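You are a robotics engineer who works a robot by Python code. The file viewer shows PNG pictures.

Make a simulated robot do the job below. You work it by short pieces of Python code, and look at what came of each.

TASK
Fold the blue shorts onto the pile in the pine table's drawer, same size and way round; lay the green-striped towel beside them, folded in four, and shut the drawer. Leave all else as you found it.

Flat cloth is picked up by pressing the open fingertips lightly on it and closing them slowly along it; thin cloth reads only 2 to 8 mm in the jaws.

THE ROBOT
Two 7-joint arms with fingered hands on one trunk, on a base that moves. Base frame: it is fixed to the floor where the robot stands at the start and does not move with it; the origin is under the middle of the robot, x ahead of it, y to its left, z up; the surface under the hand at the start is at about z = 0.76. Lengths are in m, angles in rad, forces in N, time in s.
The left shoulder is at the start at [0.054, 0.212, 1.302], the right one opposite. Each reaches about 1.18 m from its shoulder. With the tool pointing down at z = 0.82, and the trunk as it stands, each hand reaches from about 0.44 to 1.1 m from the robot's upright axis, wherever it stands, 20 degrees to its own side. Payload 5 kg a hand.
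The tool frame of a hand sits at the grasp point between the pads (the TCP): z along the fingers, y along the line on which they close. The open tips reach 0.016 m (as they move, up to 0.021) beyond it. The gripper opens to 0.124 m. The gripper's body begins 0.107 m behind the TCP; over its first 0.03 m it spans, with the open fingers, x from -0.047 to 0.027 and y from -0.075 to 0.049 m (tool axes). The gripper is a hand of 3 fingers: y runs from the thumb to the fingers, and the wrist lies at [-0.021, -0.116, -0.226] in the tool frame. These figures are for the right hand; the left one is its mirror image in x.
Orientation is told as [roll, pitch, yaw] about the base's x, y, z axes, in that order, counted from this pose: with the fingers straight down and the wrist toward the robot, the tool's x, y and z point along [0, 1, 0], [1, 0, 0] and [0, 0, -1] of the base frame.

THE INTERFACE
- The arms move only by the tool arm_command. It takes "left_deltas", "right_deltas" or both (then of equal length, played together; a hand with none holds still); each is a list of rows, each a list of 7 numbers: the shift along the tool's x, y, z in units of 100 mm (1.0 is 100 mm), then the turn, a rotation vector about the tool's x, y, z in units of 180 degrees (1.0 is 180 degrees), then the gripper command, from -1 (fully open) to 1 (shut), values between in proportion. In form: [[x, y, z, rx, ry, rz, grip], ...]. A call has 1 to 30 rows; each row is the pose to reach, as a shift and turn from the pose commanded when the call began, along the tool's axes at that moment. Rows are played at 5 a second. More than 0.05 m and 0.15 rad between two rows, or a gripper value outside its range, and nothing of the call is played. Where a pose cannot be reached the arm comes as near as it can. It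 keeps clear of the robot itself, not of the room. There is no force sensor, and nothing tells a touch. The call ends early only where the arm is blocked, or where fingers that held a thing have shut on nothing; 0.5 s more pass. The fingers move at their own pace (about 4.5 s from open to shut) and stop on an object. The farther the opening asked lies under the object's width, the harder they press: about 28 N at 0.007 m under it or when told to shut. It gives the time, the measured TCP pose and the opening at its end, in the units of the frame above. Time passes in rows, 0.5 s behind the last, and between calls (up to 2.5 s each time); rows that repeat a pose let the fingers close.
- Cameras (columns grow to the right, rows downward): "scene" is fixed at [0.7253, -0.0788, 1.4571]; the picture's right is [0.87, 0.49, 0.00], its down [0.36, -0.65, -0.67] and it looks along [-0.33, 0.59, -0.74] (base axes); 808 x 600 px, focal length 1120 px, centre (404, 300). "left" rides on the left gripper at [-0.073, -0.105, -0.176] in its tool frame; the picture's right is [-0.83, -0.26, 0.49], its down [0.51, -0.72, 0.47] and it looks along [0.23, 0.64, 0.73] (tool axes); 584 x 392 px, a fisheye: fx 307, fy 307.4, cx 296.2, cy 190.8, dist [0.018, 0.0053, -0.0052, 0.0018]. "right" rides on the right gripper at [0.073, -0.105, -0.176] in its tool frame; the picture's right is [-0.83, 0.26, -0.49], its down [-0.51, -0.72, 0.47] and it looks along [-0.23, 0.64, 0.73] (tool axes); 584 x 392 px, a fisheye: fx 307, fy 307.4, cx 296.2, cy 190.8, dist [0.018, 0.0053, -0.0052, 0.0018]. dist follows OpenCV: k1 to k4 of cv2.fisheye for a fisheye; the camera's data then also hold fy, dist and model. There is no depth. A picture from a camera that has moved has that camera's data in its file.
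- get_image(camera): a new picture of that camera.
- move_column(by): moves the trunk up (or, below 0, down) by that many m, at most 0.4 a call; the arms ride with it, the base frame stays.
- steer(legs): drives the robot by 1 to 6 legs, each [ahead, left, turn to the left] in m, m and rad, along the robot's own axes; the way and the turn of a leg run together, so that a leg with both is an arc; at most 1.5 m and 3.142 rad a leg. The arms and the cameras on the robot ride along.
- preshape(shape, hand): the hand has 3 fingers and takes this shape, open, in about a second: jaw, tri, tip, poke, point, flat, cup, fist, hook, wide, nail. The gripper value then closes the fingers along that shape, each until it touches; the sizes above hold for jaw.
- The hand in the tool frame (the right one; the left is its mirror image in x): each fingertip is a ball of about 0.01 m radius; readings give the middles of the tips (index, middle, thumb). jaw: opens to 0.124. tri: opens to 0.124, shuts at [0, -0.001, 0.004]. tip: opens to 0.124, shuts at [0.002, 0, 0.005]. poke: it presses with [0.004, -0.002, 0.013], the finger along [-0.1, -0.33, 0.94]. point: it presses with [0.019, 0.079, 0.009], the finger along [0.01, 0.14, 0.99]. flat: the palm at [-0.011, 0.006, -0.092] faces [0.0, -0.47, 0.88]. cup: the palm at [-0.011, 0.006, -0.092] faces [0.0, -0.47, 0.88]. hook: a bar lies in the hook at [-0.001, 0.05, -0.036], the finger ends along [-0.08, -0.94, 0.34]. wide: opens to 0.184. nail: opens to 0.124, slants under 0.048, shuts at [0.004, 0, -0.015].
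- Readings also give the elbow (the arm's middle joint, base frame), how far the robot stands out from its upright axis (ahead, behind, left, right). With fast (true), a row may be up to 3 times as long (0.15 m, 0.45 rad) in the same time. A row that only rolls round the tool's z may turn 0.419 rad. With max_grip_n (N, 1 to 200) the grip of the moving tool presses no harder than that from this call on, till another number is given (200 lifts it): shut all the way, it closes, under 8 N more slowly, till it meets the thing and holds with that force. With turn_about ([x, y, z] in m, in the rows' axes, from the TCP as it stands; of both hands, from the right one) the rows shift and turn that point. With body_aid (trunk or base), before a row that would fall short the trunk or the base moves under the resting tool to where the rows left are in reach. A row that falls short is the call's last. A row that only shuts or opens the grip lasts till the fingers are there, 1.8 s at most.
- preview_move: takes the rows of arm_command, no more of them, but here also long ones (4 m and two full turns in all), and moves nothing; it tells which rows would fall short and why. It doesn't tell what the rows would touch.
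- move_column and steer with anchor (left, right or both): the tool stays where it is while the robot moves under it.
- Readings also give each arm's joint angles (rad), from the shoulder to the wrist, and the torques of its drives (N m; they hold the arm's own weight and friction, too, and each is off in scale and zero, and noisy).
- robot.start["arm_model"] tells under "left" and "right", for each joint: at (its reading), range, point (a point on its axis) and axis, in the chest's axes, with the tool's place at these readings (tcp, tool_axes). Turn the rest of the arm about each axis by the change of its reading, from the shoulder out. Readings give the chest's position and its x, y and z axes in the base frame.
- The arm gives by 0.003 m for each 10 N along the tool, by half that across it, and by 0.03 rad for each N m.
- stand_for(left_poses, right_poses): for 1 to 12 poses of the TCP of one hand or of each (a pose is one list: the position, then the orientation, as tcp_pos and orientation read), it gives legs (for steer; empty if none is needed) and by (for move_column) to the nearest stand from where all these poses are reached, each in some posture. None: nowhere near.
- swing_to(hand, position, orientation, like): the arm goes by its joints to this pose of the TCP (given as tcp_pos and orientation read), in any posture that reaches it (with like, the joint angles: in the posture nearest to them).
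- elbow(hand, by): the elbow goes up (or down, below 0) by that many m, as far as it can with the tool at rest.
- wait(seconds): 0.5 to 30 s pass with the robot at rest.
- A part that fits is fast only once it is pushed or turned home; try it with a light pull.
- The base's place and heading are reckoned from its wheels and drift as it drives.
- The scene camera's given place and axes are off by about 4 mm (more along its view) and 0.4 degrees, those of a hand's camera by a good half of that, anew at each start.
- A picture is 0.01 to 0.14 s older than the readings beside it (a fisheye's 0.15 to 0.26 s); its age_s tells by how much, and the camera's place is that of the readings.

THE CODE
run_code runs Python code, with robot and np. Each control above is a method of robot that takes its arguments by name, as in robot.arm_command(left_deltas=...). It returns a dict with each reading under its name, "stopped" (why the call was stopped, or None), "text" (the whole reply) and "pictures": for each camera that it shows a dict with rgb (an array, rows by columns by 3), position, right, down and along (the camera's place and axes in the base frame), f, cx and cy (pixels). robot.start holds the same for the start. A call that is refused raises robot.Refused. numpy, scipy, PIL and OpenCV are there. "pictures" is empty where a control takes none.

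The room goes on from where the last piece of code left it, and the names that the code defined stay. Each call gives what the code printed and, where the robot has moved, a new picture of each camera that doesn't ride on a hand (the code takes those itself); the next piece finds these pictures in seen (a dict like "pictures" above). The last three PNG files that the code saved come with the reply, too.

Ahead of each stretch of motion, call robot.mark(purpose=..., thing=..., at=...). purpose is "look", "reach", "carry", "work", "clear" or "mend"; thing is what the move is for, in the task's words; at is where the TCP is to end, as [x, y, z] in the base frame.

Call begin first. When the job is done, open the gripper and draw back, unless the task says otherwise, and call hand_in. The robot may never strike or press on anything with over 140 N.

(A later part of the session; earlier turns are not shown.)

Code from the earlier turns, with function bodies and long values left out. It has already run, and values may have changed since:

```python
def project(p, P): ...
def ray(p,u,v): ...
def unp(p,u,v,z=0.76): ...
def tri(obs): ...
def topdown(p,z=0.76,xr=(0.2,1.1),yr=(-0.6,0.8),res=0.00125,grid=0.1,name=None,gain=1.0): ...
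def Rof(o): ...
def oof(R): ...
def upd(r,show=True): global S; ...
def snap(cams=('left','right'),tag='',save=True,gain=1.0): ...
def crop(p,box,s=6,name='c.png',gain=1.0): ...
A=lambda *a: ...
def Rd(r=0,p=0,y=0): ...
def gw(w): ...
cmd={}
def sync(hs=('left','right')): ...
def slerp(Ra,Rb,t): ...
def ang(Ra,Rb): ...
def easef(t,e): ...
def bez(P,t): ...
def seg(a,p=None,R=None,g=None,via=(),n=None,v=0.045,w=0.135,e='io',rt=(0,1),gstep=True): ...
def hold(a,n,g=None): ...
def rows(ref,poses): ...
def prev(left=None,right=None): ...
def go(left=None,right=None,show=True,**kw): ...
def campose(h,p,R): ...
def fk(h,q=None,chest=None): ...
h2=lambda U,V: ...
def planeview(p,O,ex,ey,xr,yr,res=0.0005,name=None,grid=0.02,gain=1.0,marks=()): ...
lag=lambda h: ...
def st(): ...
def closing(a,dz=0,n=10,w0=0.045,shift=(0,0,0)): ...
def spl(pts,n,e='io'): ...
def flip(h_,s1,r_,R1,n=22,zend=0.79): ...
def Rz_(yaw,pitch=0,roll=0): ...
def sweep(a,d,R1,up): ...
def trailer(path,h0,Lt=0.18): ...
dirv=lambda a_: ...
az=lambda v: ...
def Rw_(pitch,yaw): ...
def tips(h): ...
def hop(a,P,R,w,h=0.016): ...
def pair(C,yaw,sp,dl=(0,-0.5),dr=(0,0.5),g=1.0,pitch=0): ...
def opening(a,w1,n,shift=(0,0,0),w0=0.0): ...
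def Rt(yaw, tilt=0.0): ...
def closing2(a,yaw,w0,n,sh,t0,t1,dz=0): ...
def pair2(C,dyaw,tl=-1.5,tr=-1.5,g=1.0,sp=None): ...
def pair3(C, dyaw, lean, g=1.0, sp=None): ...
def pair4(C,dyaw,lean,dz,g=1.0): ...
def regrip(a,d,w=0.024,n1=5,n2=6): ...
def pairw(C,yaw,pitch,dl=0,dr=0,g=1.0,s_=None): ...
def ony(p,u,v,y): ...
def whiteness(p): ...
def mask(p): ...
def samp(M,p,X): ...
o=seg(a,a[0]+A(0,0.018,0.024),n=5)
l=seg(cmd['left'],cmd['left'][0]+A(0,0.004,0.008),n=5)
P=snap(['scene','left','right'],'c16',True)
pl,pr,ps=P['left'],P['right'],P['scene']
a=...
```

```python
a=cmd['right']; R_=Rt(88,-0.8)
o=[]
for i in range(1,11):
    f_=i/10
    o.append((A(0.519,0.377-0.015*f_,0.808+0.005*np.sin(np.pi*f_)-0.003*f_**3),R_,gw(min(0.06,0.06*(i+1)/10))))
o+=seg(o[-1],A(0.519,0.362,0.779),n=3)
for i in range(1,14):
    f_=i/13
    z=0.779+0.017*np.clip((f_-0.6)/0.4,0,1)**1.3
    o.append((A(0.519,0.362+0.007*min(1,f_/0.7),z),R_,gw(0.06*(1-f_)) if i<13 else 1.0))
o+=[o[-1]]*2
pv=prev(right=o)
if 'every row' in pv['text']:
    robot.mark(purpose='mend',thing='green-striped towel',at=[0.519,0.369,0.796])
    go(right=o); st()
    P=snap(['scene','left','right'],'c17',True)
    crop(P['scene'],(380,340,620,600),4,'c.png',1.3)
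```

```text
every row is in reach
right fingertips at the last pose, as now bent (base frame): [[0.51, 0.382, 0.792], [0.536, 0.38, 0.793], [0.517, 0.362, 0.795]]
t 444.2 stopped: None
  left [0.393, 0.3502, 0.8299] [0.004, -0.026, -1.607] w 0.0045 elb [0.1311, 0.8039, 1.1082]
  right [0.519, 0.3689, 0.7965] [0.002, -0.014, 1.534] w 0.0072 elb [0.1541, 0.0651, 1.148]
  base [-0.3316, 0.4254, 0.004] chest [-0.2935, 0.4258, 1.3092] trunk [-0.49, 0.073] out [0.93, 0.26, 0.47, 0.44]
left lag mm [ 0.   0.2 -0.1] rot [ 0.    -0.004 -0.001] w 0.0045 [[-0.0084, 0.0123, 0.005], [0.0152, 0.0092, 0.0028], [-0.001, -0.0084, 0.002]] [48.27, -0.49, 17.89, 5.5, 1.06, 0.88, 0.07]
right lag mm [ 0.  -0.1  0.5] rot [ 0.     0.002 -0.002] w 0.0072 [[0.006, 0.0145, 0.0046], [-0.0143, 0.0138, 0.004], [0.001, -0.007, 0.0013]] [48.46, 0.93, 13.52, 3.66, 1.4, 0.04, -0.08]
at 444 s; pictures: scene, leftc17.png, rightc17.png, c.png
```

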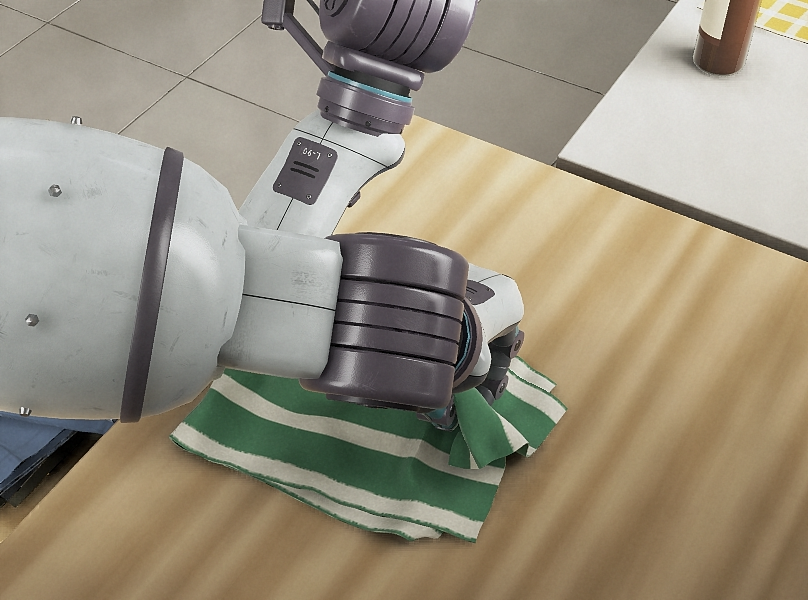

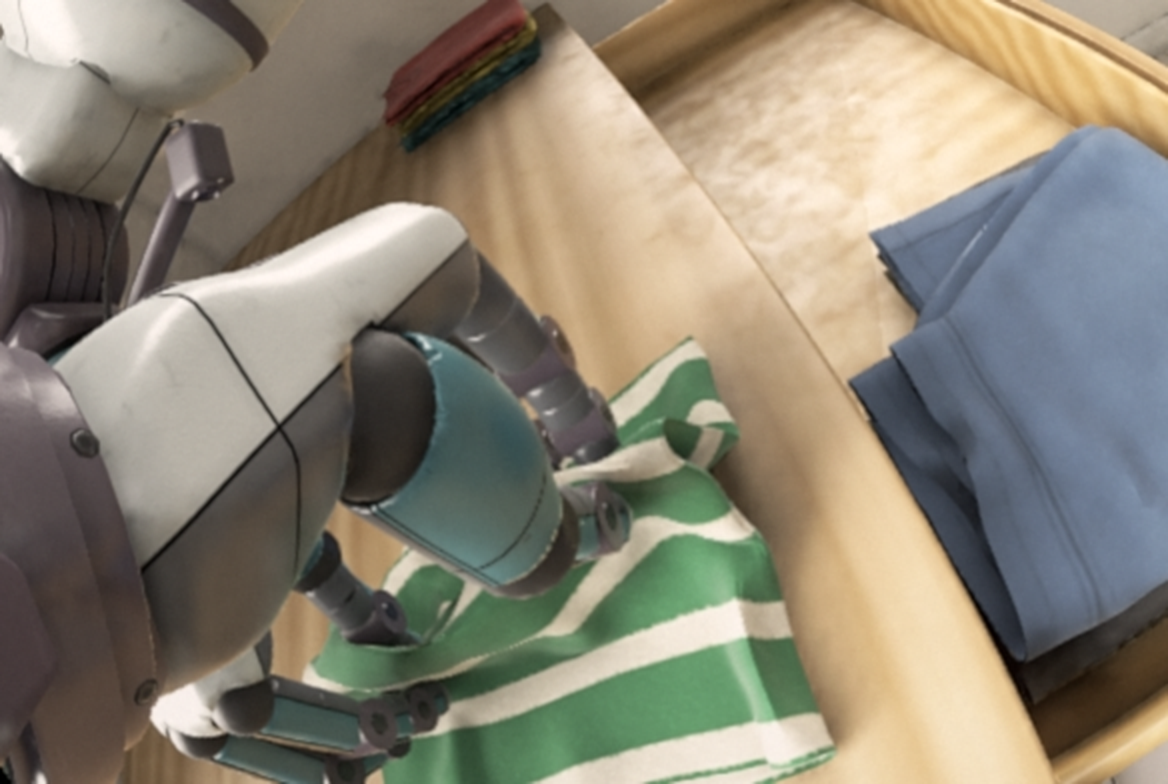

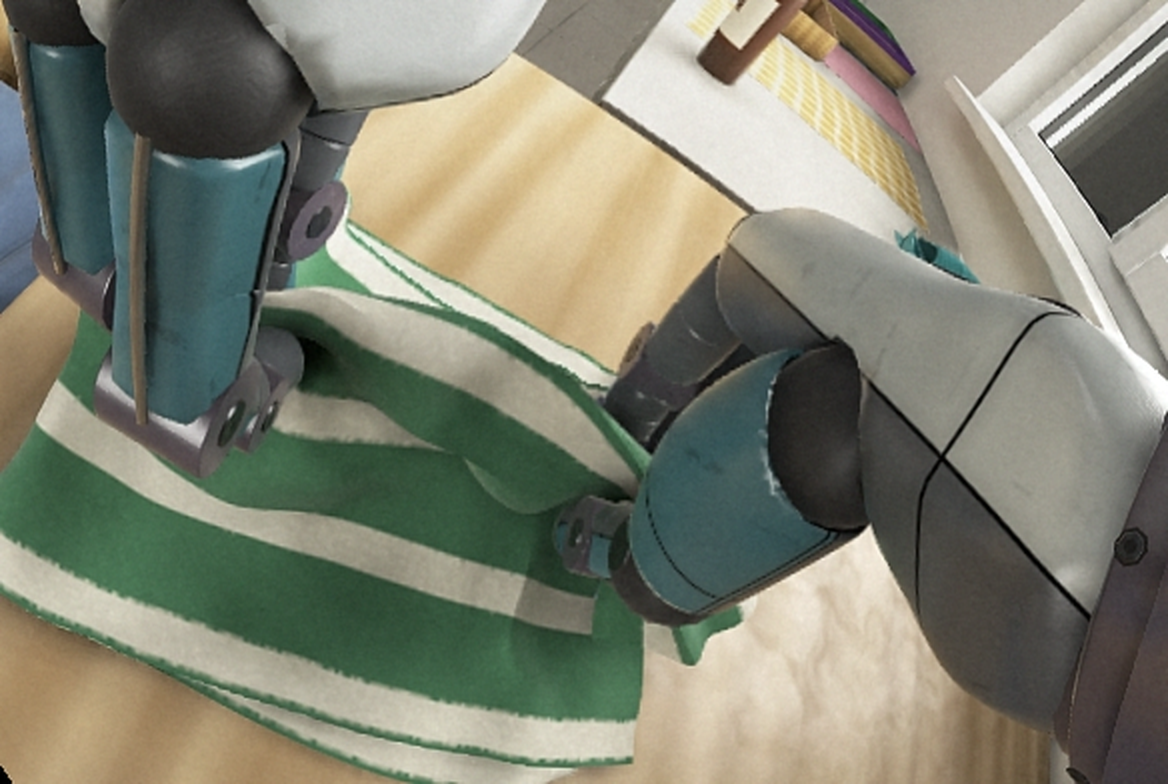

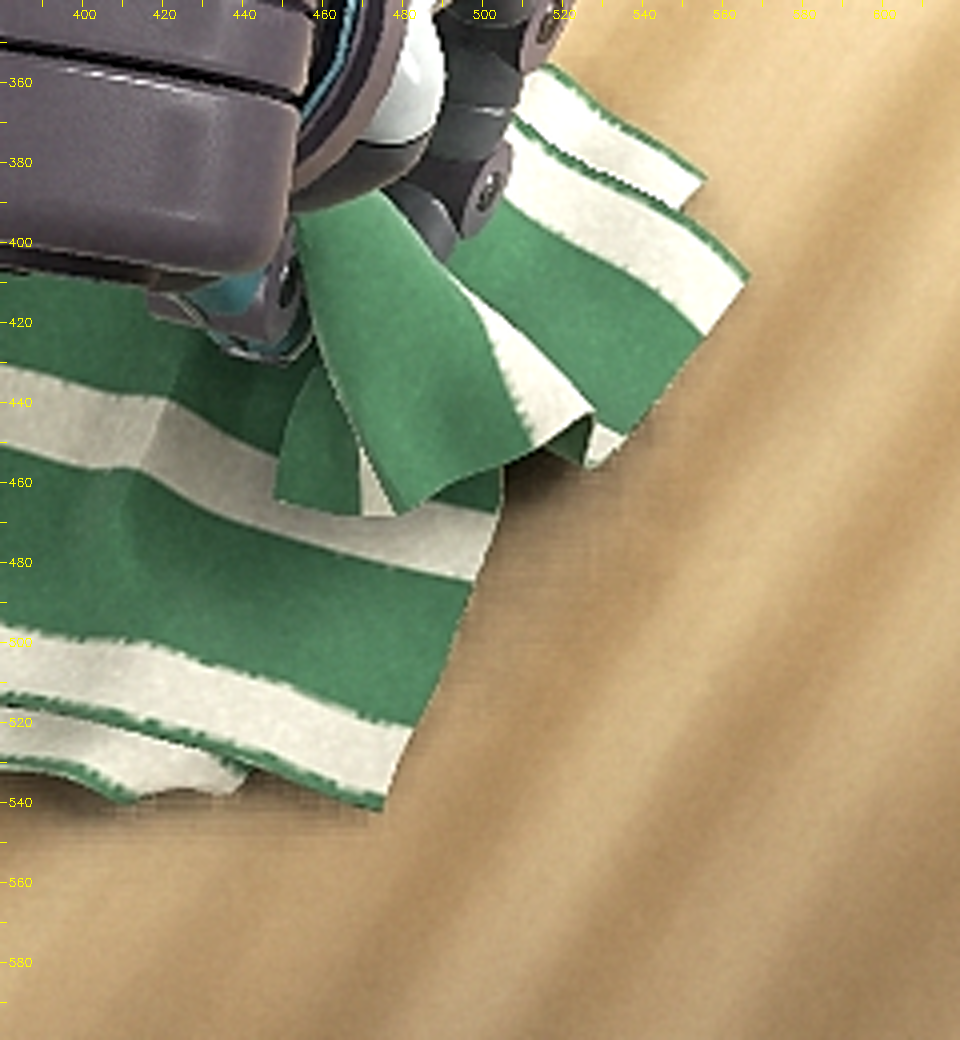

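```python
l=seg(cmd['left'],A(0.375,0.352,0.952),Rt(-93,-1.5),via=[A(0.393,0.355,0.90)],n=11)
r=seg(cmd['right'],A(0.500,0.348,0.914),Rt(87,-1.5),via=[A(0.519,0.36,0.863)],n=11)
pv=prev(left=l,right=r)
if 'every row' in pv['text']:
    robot.mark(purpose='carry',thing='green-striped towel',at=[0.437,0.35,0.933])
    go(left=l,right=r); st()
    P=snap(['scene','left','right'],'c18',True)
    crop(P['scene'],(130,300,590,600),2,'c.png',1.3)
```

```text
every row is in reach
left fingertips at the last pose, as now bent (base frame): [[0.365, 0.34, 0.948], [0.389, 0.342, 0.95], [0.374, 0.36, 0.95]]
right fingertips at the last pose, as now bent (base frame): [[0.495, 0.362, 0.91], [0.516, 0.361, 0.911], [0.499, 0.341, 0.914]]
t 447.2 stopped: None
  left [0.3754, 0.3522, 0.952] [-0.002, -0.03, -1.621] w 0.0045 elb [0.1421, 0.8311, 1.1644]
  right [0.5003, 0.3482, 0.9144] [0.007, -0.028, 1.515] w 0.0067 elb [0.1421, -0.0021, 1.2049]
  base [-0.3316, 0.4254, 0.004] chest [-0.2935, 0.4259, 1.3097] trunk [-0.49, 0.073] out [0.91, 0.26, 0.5, 0.51]
left lag mm [0.4 0.2 0. ] rot [-0.004  0.002  0.002] w 0.0045 [[-0.0084, 0.0123, 0.005], [0.0152, 0.0092, 0.0028], [-0.001, -0.0084, 0.002]] [47.92, 0.23, 18.35, 4.08, 1.25, 1.03, 0.08]
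right lag mm [0.3 0.2 0.4] rot [ 0.002  0.007 -0.003] w 0.0067 [[0.0062, 0.0138, 0.0048], [-0.0158, 0.0129, 0.004], [0.001, -0.007, 0.0013]] [46.67, 1.96, 15.96, 2.66, 1.56, 0.14, -0.01]
at 448 s; pictures: scene, leftc18.png, rightc18.png, c.png
```

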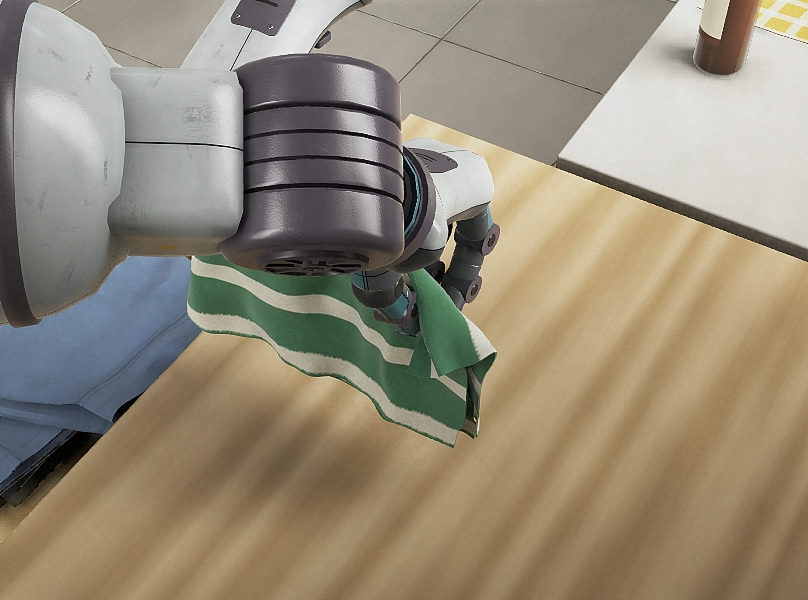

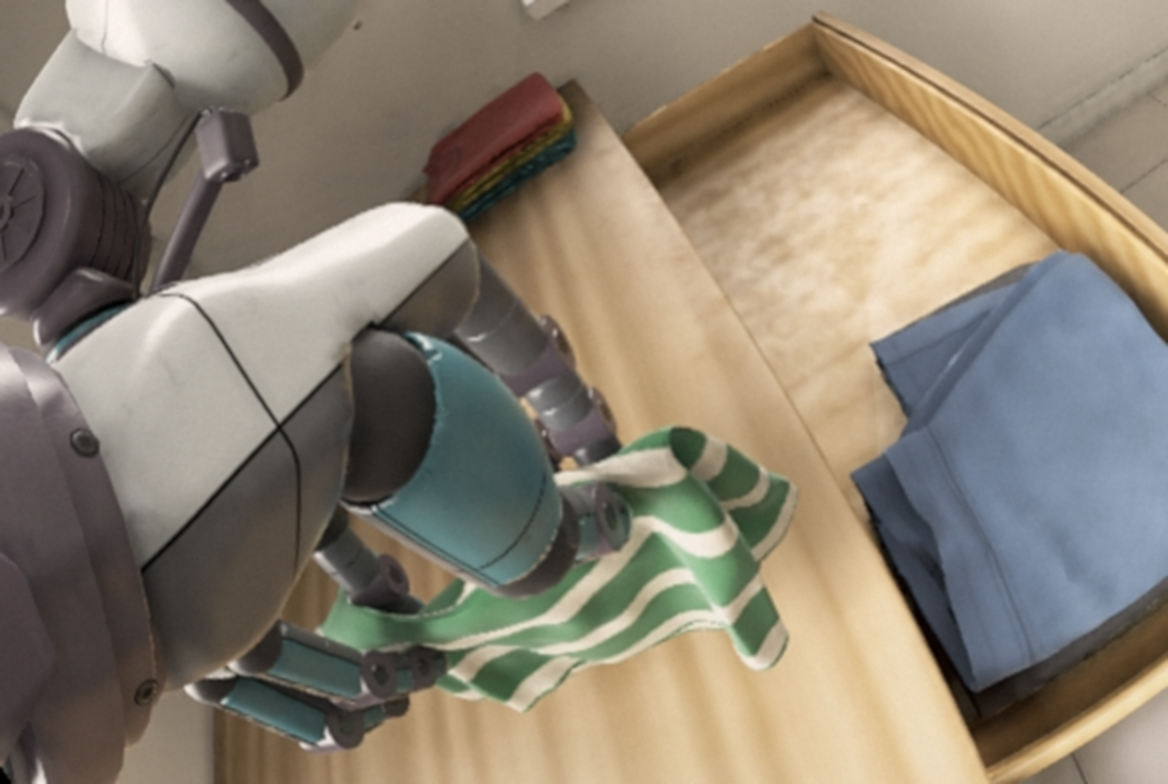

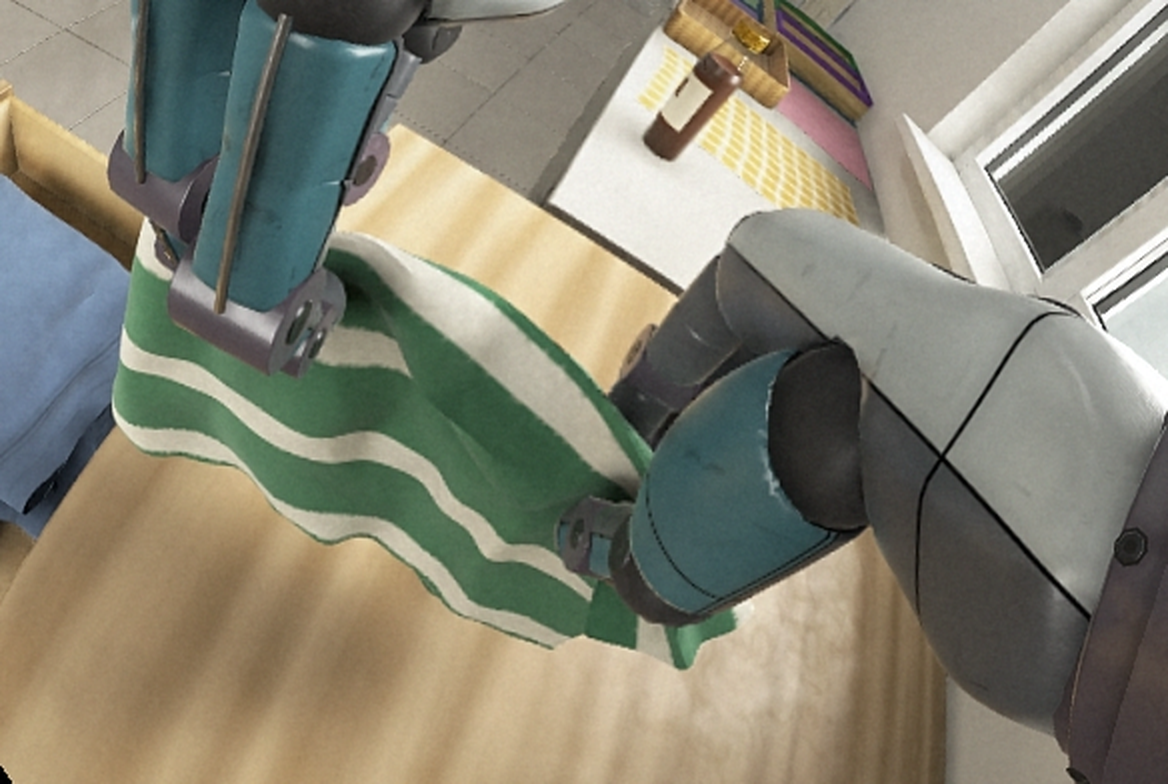

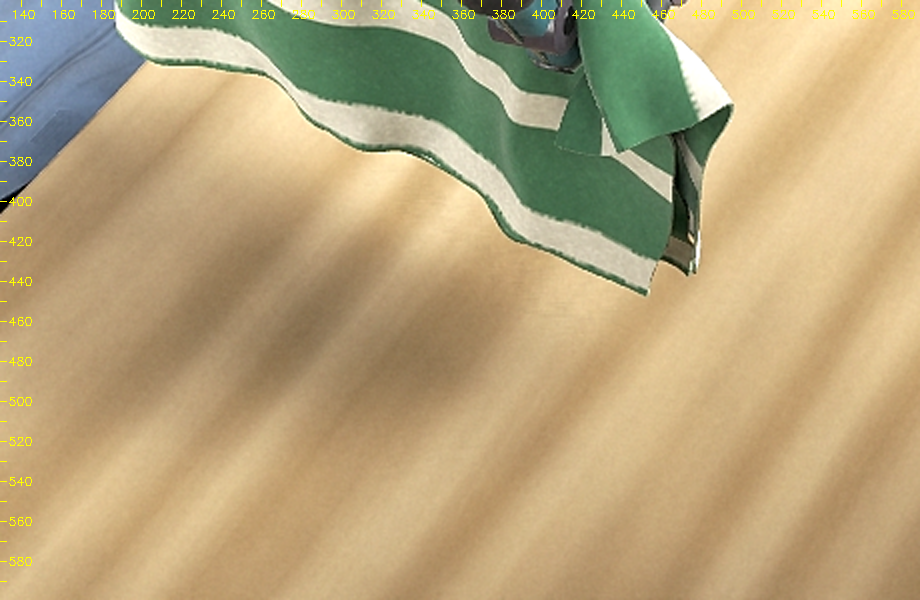

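```python
pl,pr,ps=P['left'],P['right'],P['scene']
print('near -y corner',tri([(ps,203,331),(pr,*h2(140,450))]))
print('mid -y',tri([(ps,312,375),(pr,*h2(330,543))]))
print('far -y corner on y',[np.round(ony(ps,452,446,y),3) for y in (0.33,0.34,0.35)])
print('far +y corner on y',[np.round(ony(ps,476,436,y),3) for y in (0.35,0.36,0.37)])
for z in (0.82,0.83,0.84):
    print(z,'near +y',np.round(unp(pl,*h2(762,669),z),3),'near -y',np.round(unp(pl,*h2(797,487),z),3),'mid +y',np.round(unp(pl,*h2(525,711),z),3))
topdown(pl,0.65,(-0.08,0.32),(-0.3,0.55),0.0008,0.05,'td.png')
```

```text
near -y corner (array([0.331, 0.321, 0.826]), [0.0002667920643968346, 0.00026679206439678724])
mid -y (array([0.424, 0.326, 0.825]), [7.307263331676548e-05, 7.307263331661308e-05])
far -y corner on y [array([0.536, 0.33 , 0.809]), array([0.531, 0.34 , 0.794]), array([0.526, 0.35 , 0.778])]
far +y corner on y [array([0.545, 0.35 , 0.803]), array([0.54 , 0.36 , 0.788]), array([0.536, 0.37 , 0.772])]
0.82 near +y [0.37  0.402 0.82 ] near -y [0.311 0.324 0.82 ] mid +y [0.507 0.367 0.82 ]
0.83 near +y [0.368 0.404 0.83 ] near -y [0.311 0.329 0.83 ] mid +y [0.501 0.37  0.83 ]
0.84 near +y [0.366 0.406 0.84 ] near -y [0.311 0.334 0.84 ] mid +y [0.494 0.373 0.84 ]
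at 448 s; pictures: td.png
```

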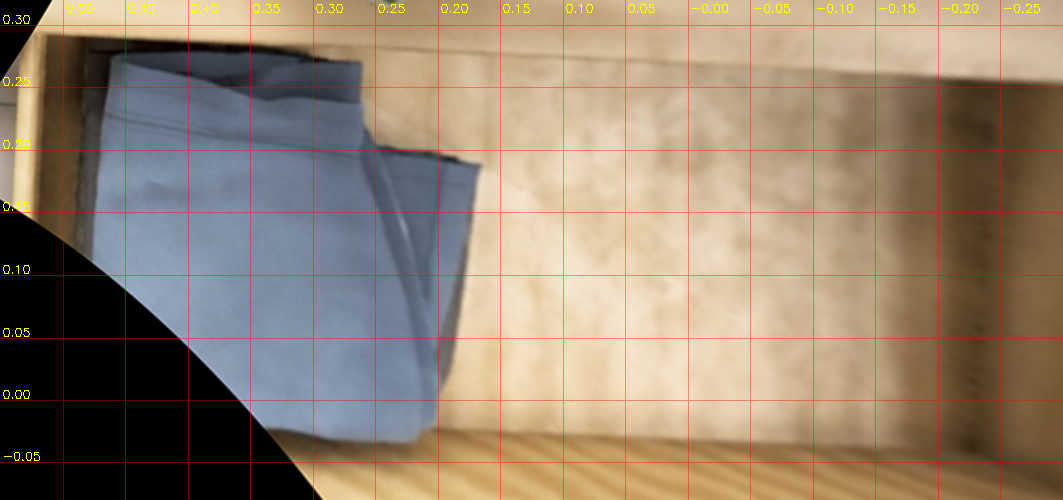

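```python
def pairN(N,off,dyaw,lean,g=1.0):
    # N: near (left) TCP; off: far minus near
    return (np.array(N,float),Rt(-93+dyaw,-1.5-lean),g),(np.array(N,float)+off,Rt(87+dyaw,-1.5+lean),g)
off0=cmd['right'][0]-cmd['left'][0]; off1=A(0.125,-0.004,-0.028)
f=spl([cmd['left'][0],(0.25,0.25,0.945),(0.12,0.11,0.925),(0.07,0.0,0.875)],0)
n=20; L=[];Rr=[]
for i in range(1,n+1):
    e=easef(i/n,'io'); l,r=pairN(f(e),off0+(off1-off0)*min(1,2*e),-1*e,16*e); L.append(l); Rr.append(r)
print([np.round(x[0],3) for x in L[::3]])
pv=prev(left=L,right=Rr)
if 'every row' in pv['text']:
    robot.mark(purpose='carry',thing='green-striped towel',at=[0.132,0.0,0.86])
    go(left=L,right=Rr); st()
    P=snap(['scene','left','right'],'c19',True)
```

```text
[array([0.365, 0.344, 0.951]), array([0.32 , 0.308, 0.949]), array([0.258, 0.257, 0.945]), array([0.189, 0.194, 0.942]), array([0.131, 0.126, 0.93 ]), array([0.094, 0.061, 0.905]), array([0.074, 0.011, 0.881])]
every row is in reach
left fingertips at the last pose, as now bent (base frame): [[0.06, -0.012, 0.874], [0.084, -0.011, 0.875], [0.069, 0.007, 0.871]]
right fingertips at the last pose, as now bent (base frame): [[0.19, 0.008, 0.839], [0.212, 0.007, 0.84], [0.194, -0.011, 0.848]]
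t 452.2 stopped: None
  left [0.0697, -0.0, 0.8749] [0.002, -0.304, -1.639] w 0.0045 elb [0.1172, 0.6181, 1.0262]
  right [0.1956, -0.004, 0.8469] [0.003, 0.249, 1.503] w 0.0066 elb [-0.1521, -0.2479, 1.2611]
  base [-0.3316, 0.4254, 0.004] chest [-0.2935, 0.4258, 1.3094] trunk [-0.49, 0.073] out [0.61, 0.26, 0.28, 0.75]
left lag mm [-0.3  0.  -0.1] rot [ 0.001 -0.002  0.002] w 0.0045 [[-0.0087, 0.0124, 0.0051], [0.0152, 0.0092, 0.0028], [-0.0007, -0.0063, 0.0029]] [34.32, -11.57, 16.94, 9.7, 0.1, 1.92, 0.3]
right lag mm [ 0.6  0.  -0.1] rot [0.004 0.003 0.001] w 0.0066 [[0.0062, 0.0138, 0.0048], [-0.0157, 0.0118, 0.0043], [0.0004, -0.0076, 0.0009]] [23.7, 7.08, 15.06, 3.78, 0.82, -0.05, -0.03]
at 453 s; pictures: scene, scenec19.png, leftc19.png, rightc19.png
```

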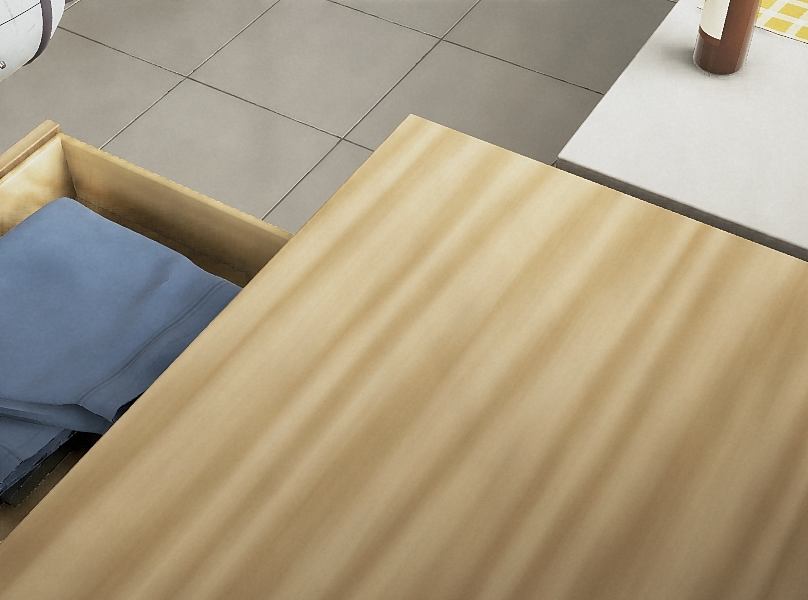

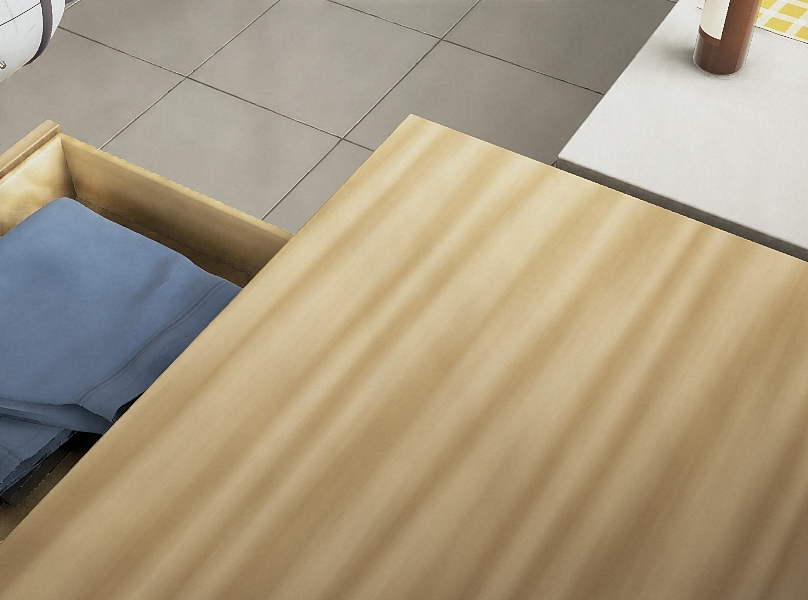

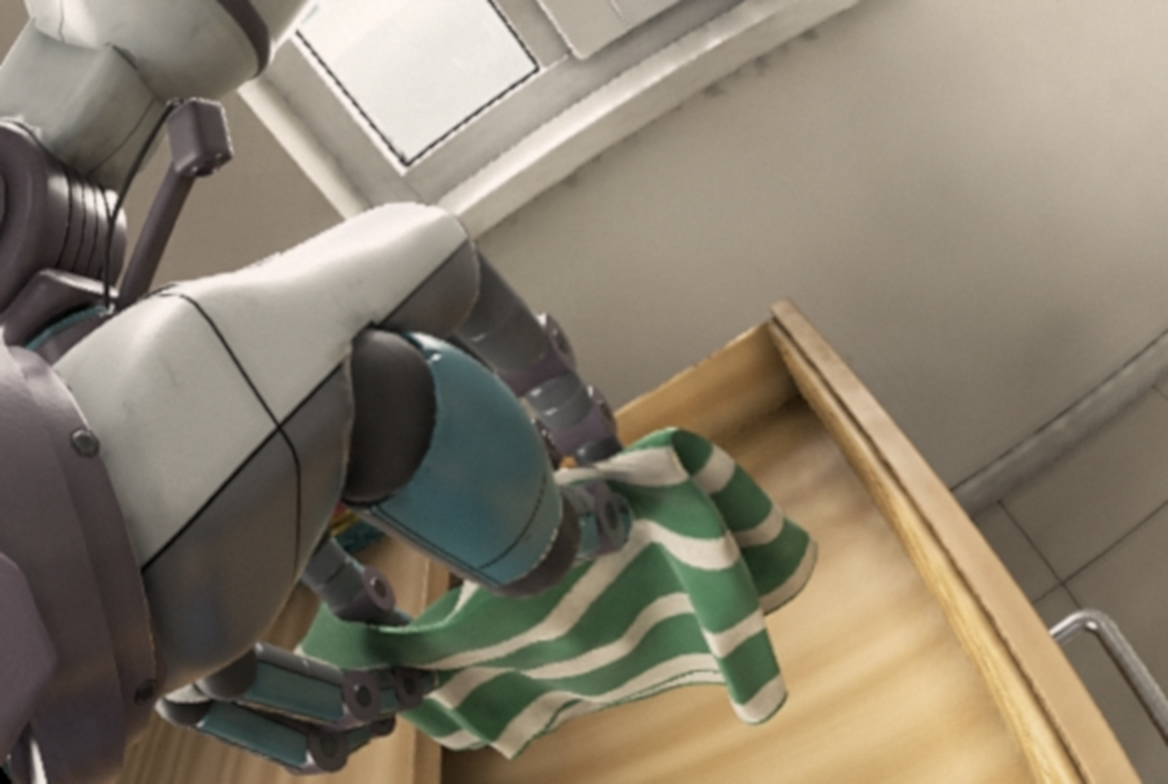

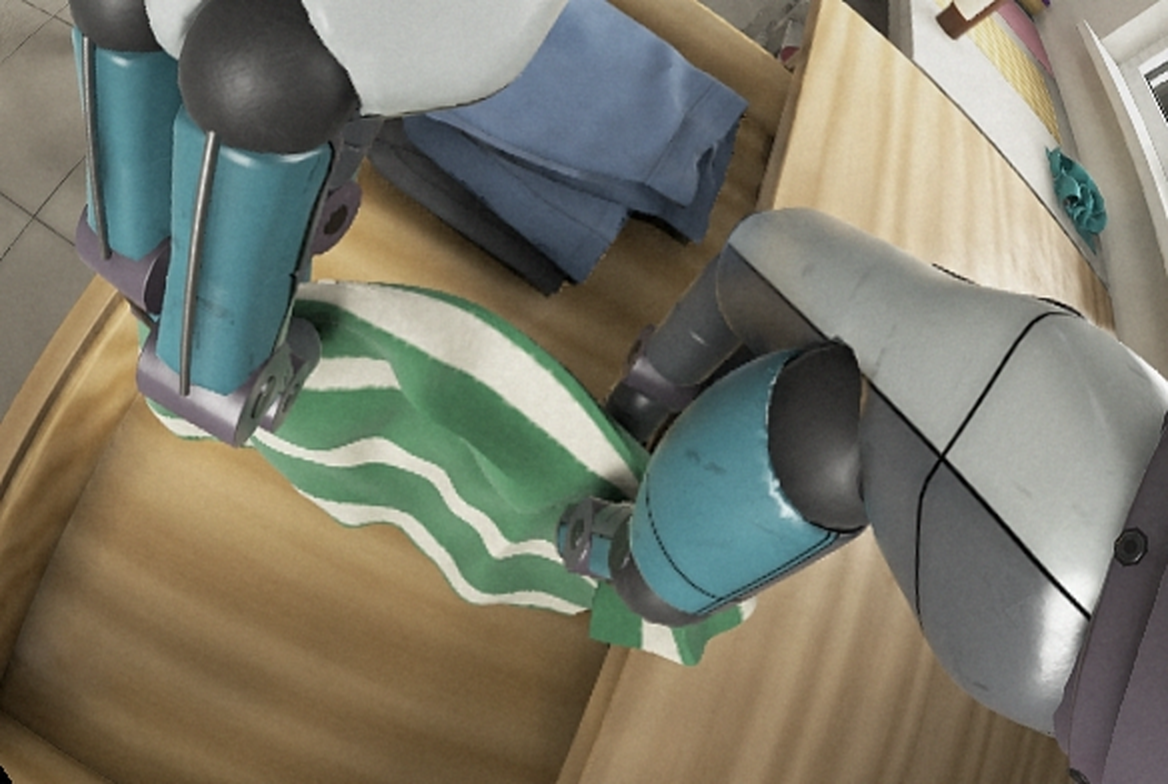

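```python
f1=spl([cmd['left'][0],(0.068,-0.05,0.838),(0.067,-0.085,0.80)],0)
f2=spl([(0.067,-0.085,0.80),(0.067,-0.06,0.778),(0.068,-0.01,0.760),(0.069,0.04,0.732),(0.07,0.072,0.705),(0.07,0.088,0.686)],0)
off2=A(0.129,-0.004,-0.028); off3=A(0.128,-0.034,-0.006)
L=[];Rr=[]
for i in range(1,9):
    e=easef(i/8,'io'); l,r=pairN(f1(e),off1+(off2-off1)*e,-1,16+3*e); L.append(l); Rr.append(r)
for i in range(1,19):
    e=easef(i/18,'io'); th=np.clip((e-0.2)/0.8,0,1)
    o_=off2+(off3-off2)*A(th,np.sin(th*np.pi/2),1-np.cos(th*np.pi/2))
    l,r=pairN(f2(e),o_,-1,19-4*e); L.append(l); Rr.append(r)
pv=prev(left=L,right=Rr)
if 'every row' in pv['text']:
    robot.mark(purpose='carry',thing='green-striped towel',at=[0.134,0.07,0.683])
    go(left=L,right=Rr); st()
    P=snap(['scene','left','right'],'c20',True)
```

```text
every row is in reach
left fingertips at the last pose, as now bent (base frame): [[0.06, 0.075, 0.685], [0.084, 0.077, 0.686], [0.069, 0.094, 0.682]]
right fingertips at the last pose, as now bent (base frame): [[0.193, 0.066, 0.673], [0.215, 0.064, 0.674], [0.196, 0.046, 0.682]]
t 458.8 stopped: None
  left [0.0699, 0.0887, 0.6858] [0.0, -0.285, -1.643] w 0.0045 elb [0.0728, 0.69, 0.9749]
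  right [0.1982, 0.0537, 0.6803] [-0.002, 0.241, 1.499] w 0.0066 elb [-0.0759, -0.2091, 1.1929]
  base [-0.3316, 0.4254, 0.004] chest [-0.2936, 0.4258, 1.3091] trunk [-0.49, 0.073] out [0.61, 0.26, 0.34, 0.72]
left lag mm [-0.1  0.7 -0.2] rot [ 0.003 -0.    -0.002] w 0.0045 [[-0.0082, 0.0118, 0.0055], [0.0152, 0.0092, 0.0028], [-0.0007, -0.0063, 0.0029]] [32.83, -9.09, 14.09, 9.61, 0.49, 1.56, 0.39]
right lag mm [ 0.2 -0.3  0.3] rot [-0.006 -0.002 -0.002] w 0.0066 [[0.0062, 0.0138, 0.0048], [-0.0157, 0.0118, 0.0043], [0.0004, -0.0076, 0.0009]] [26.4, 10.61, 13.93, 4.91, 0.84, 0.25, -0.08]
at 459 s; pictures: scene, scenec20.png, leftc20.png, rightc20.png
```

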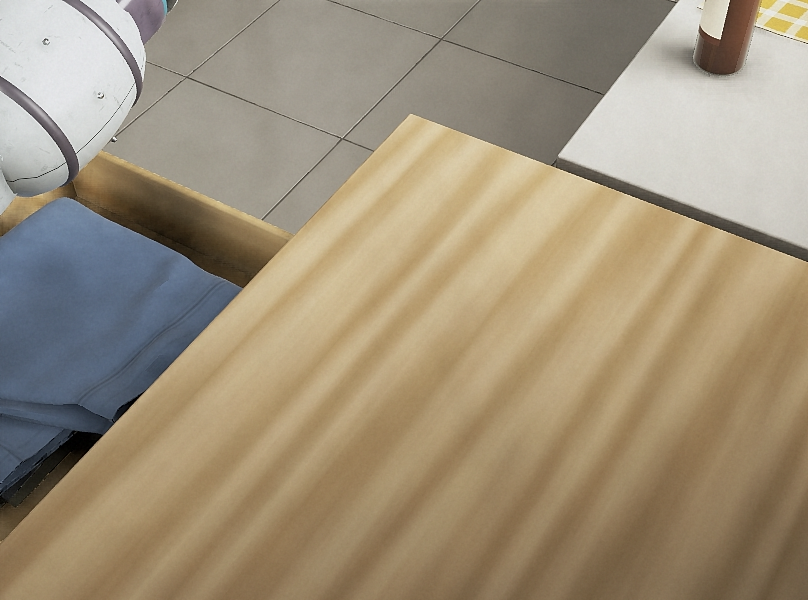

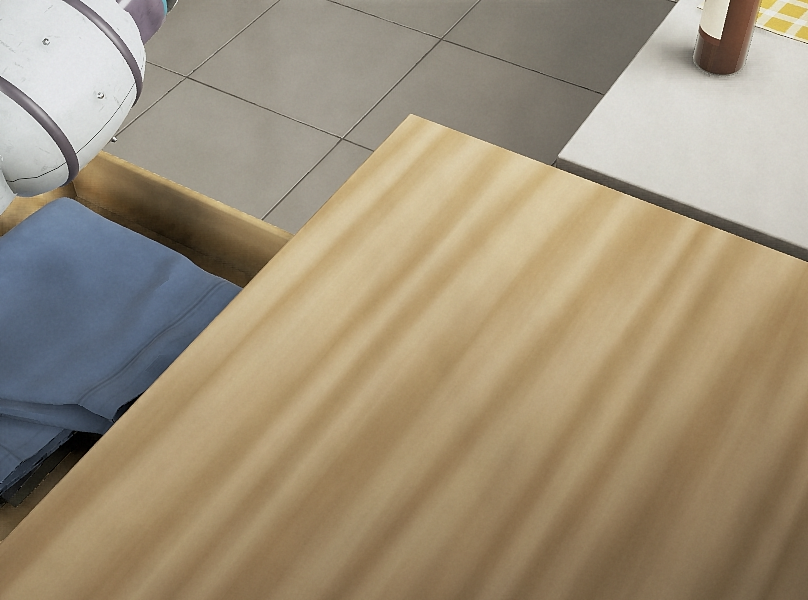

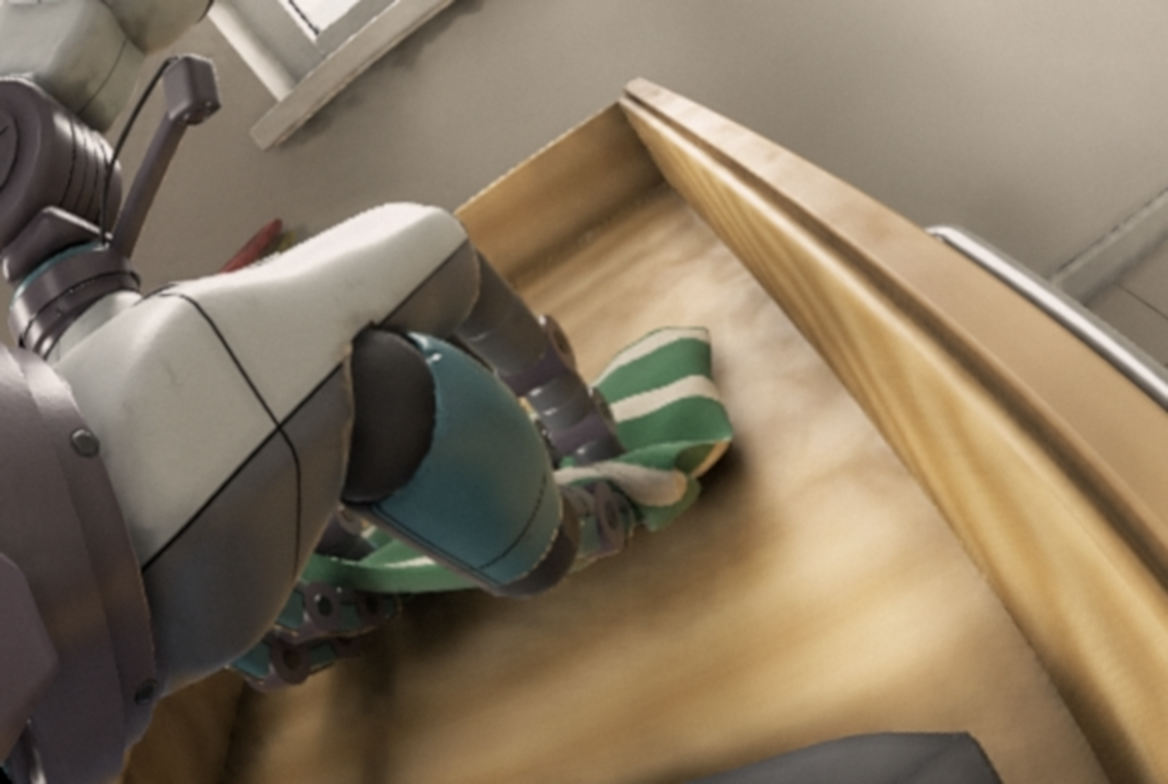

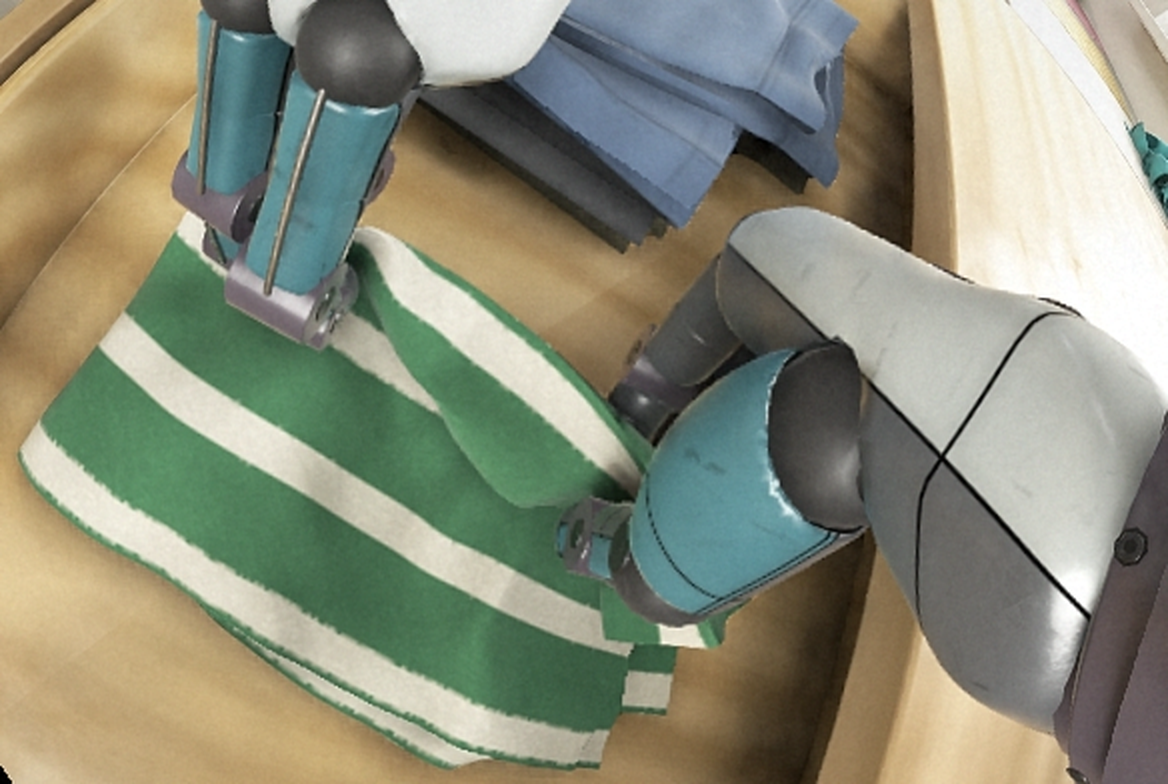

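```python
topdown(P['right'],0.655,(-0.04,0.30),(-0.10,0.26),0.0005,0.05,'td0.png')
a=cmd['right']; th0=tips('right')[2]
o=[];n=12
for i in range(1,n+1):
    f_=i/n; w=0.006+0.058*min(1,(i+1)/n)
    R_=Rt(86,13.5-21*easef(f_,'io'))
    wa=0.006+0.058*max(0,(i-0.5)/n)
    thumb=th0+A(0,0.004,-0.003)*f_
    o.append((thumb-R_@A(0,-(0.0076+(0.043-0.0076)*(wa-0.006)/0.058),0.001+0.002*f_),R_,gw(w)))
l=seg(cmd['left'],cmd['left'][0]+A(0,0.004,-0.007),n=n)
print(np.round(o[0][0],4),np.round(o[-1][0],4))
pv=prev(left=l,right=o)
if 'every row' in pv['text']:
    robot.mark(purpose='carry',thing='green-striped towel',at=[float(x) for x in np.round(o[-1][0],3)])
    go(left=l,right=o); st()
    P=snap(['left','right'],'c21',True)
```

```text
[0.198 0.056 0.68 ] [0.2   0.091 0.687]
every row is in reach
left fingertips at the last pose, as now bent (base frame): [[0.06, 0.08, 0.678], [0.084, 0.081, 0.679], [0.069, 0.098, 0.675]]
right fingertips at the last pose, as now bent (base frame): [[0.195, 0.105, 0.684], [0.217, 0.102, 0.685], [0.199, 0.083, 0.685]]
t 461.7 stopped: None
  left [0.0701, 0.0921, 0.6791] [0.0, -0.285, -1.643] w 0.0045 elb [0.071, 0.6918, 0.9749]
  right [0.2002, 0.0912, 0.6871] [-0.002, -0.127, 1.501] w 0.0614 elb [-0.103, -0.212, 1.1661]
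  base [-0.3316, 0.4254, 0.004] chest [-0.2937, 0.4257, 1.3097] trunk [-0.49, 0.073] out [0.6, 0.26, 0.34, 0.72]
left lag mm [0.1 0.1 0.1] rot [ 0.003 -0.    -0.002] w 0.0045 [[-0.0082, 0.0118, 0.0055], [0.0152, 0.0092, 0.0028], [-0.0007, -0.0063, 0.0029]] [32.54, -8.88, 14.65, 10.85, 0.34, 1.73, 0.31]
right lag mm [0.1 0.4 0.5] rot [-0.004 -0.002 -0.   ] w 0.0614 [[0.0089, 0.0413, 0.0044], [-0.0162, 0.0411, 0.0044], [-0.0004, -0.0428, 0.003]] [25.19, 14.93, 12.64, 6.44, 1.12, -0.37, 0.17]
at 462 s; pictures: scene, td0.png, leftc21.png, rightc21.png
```

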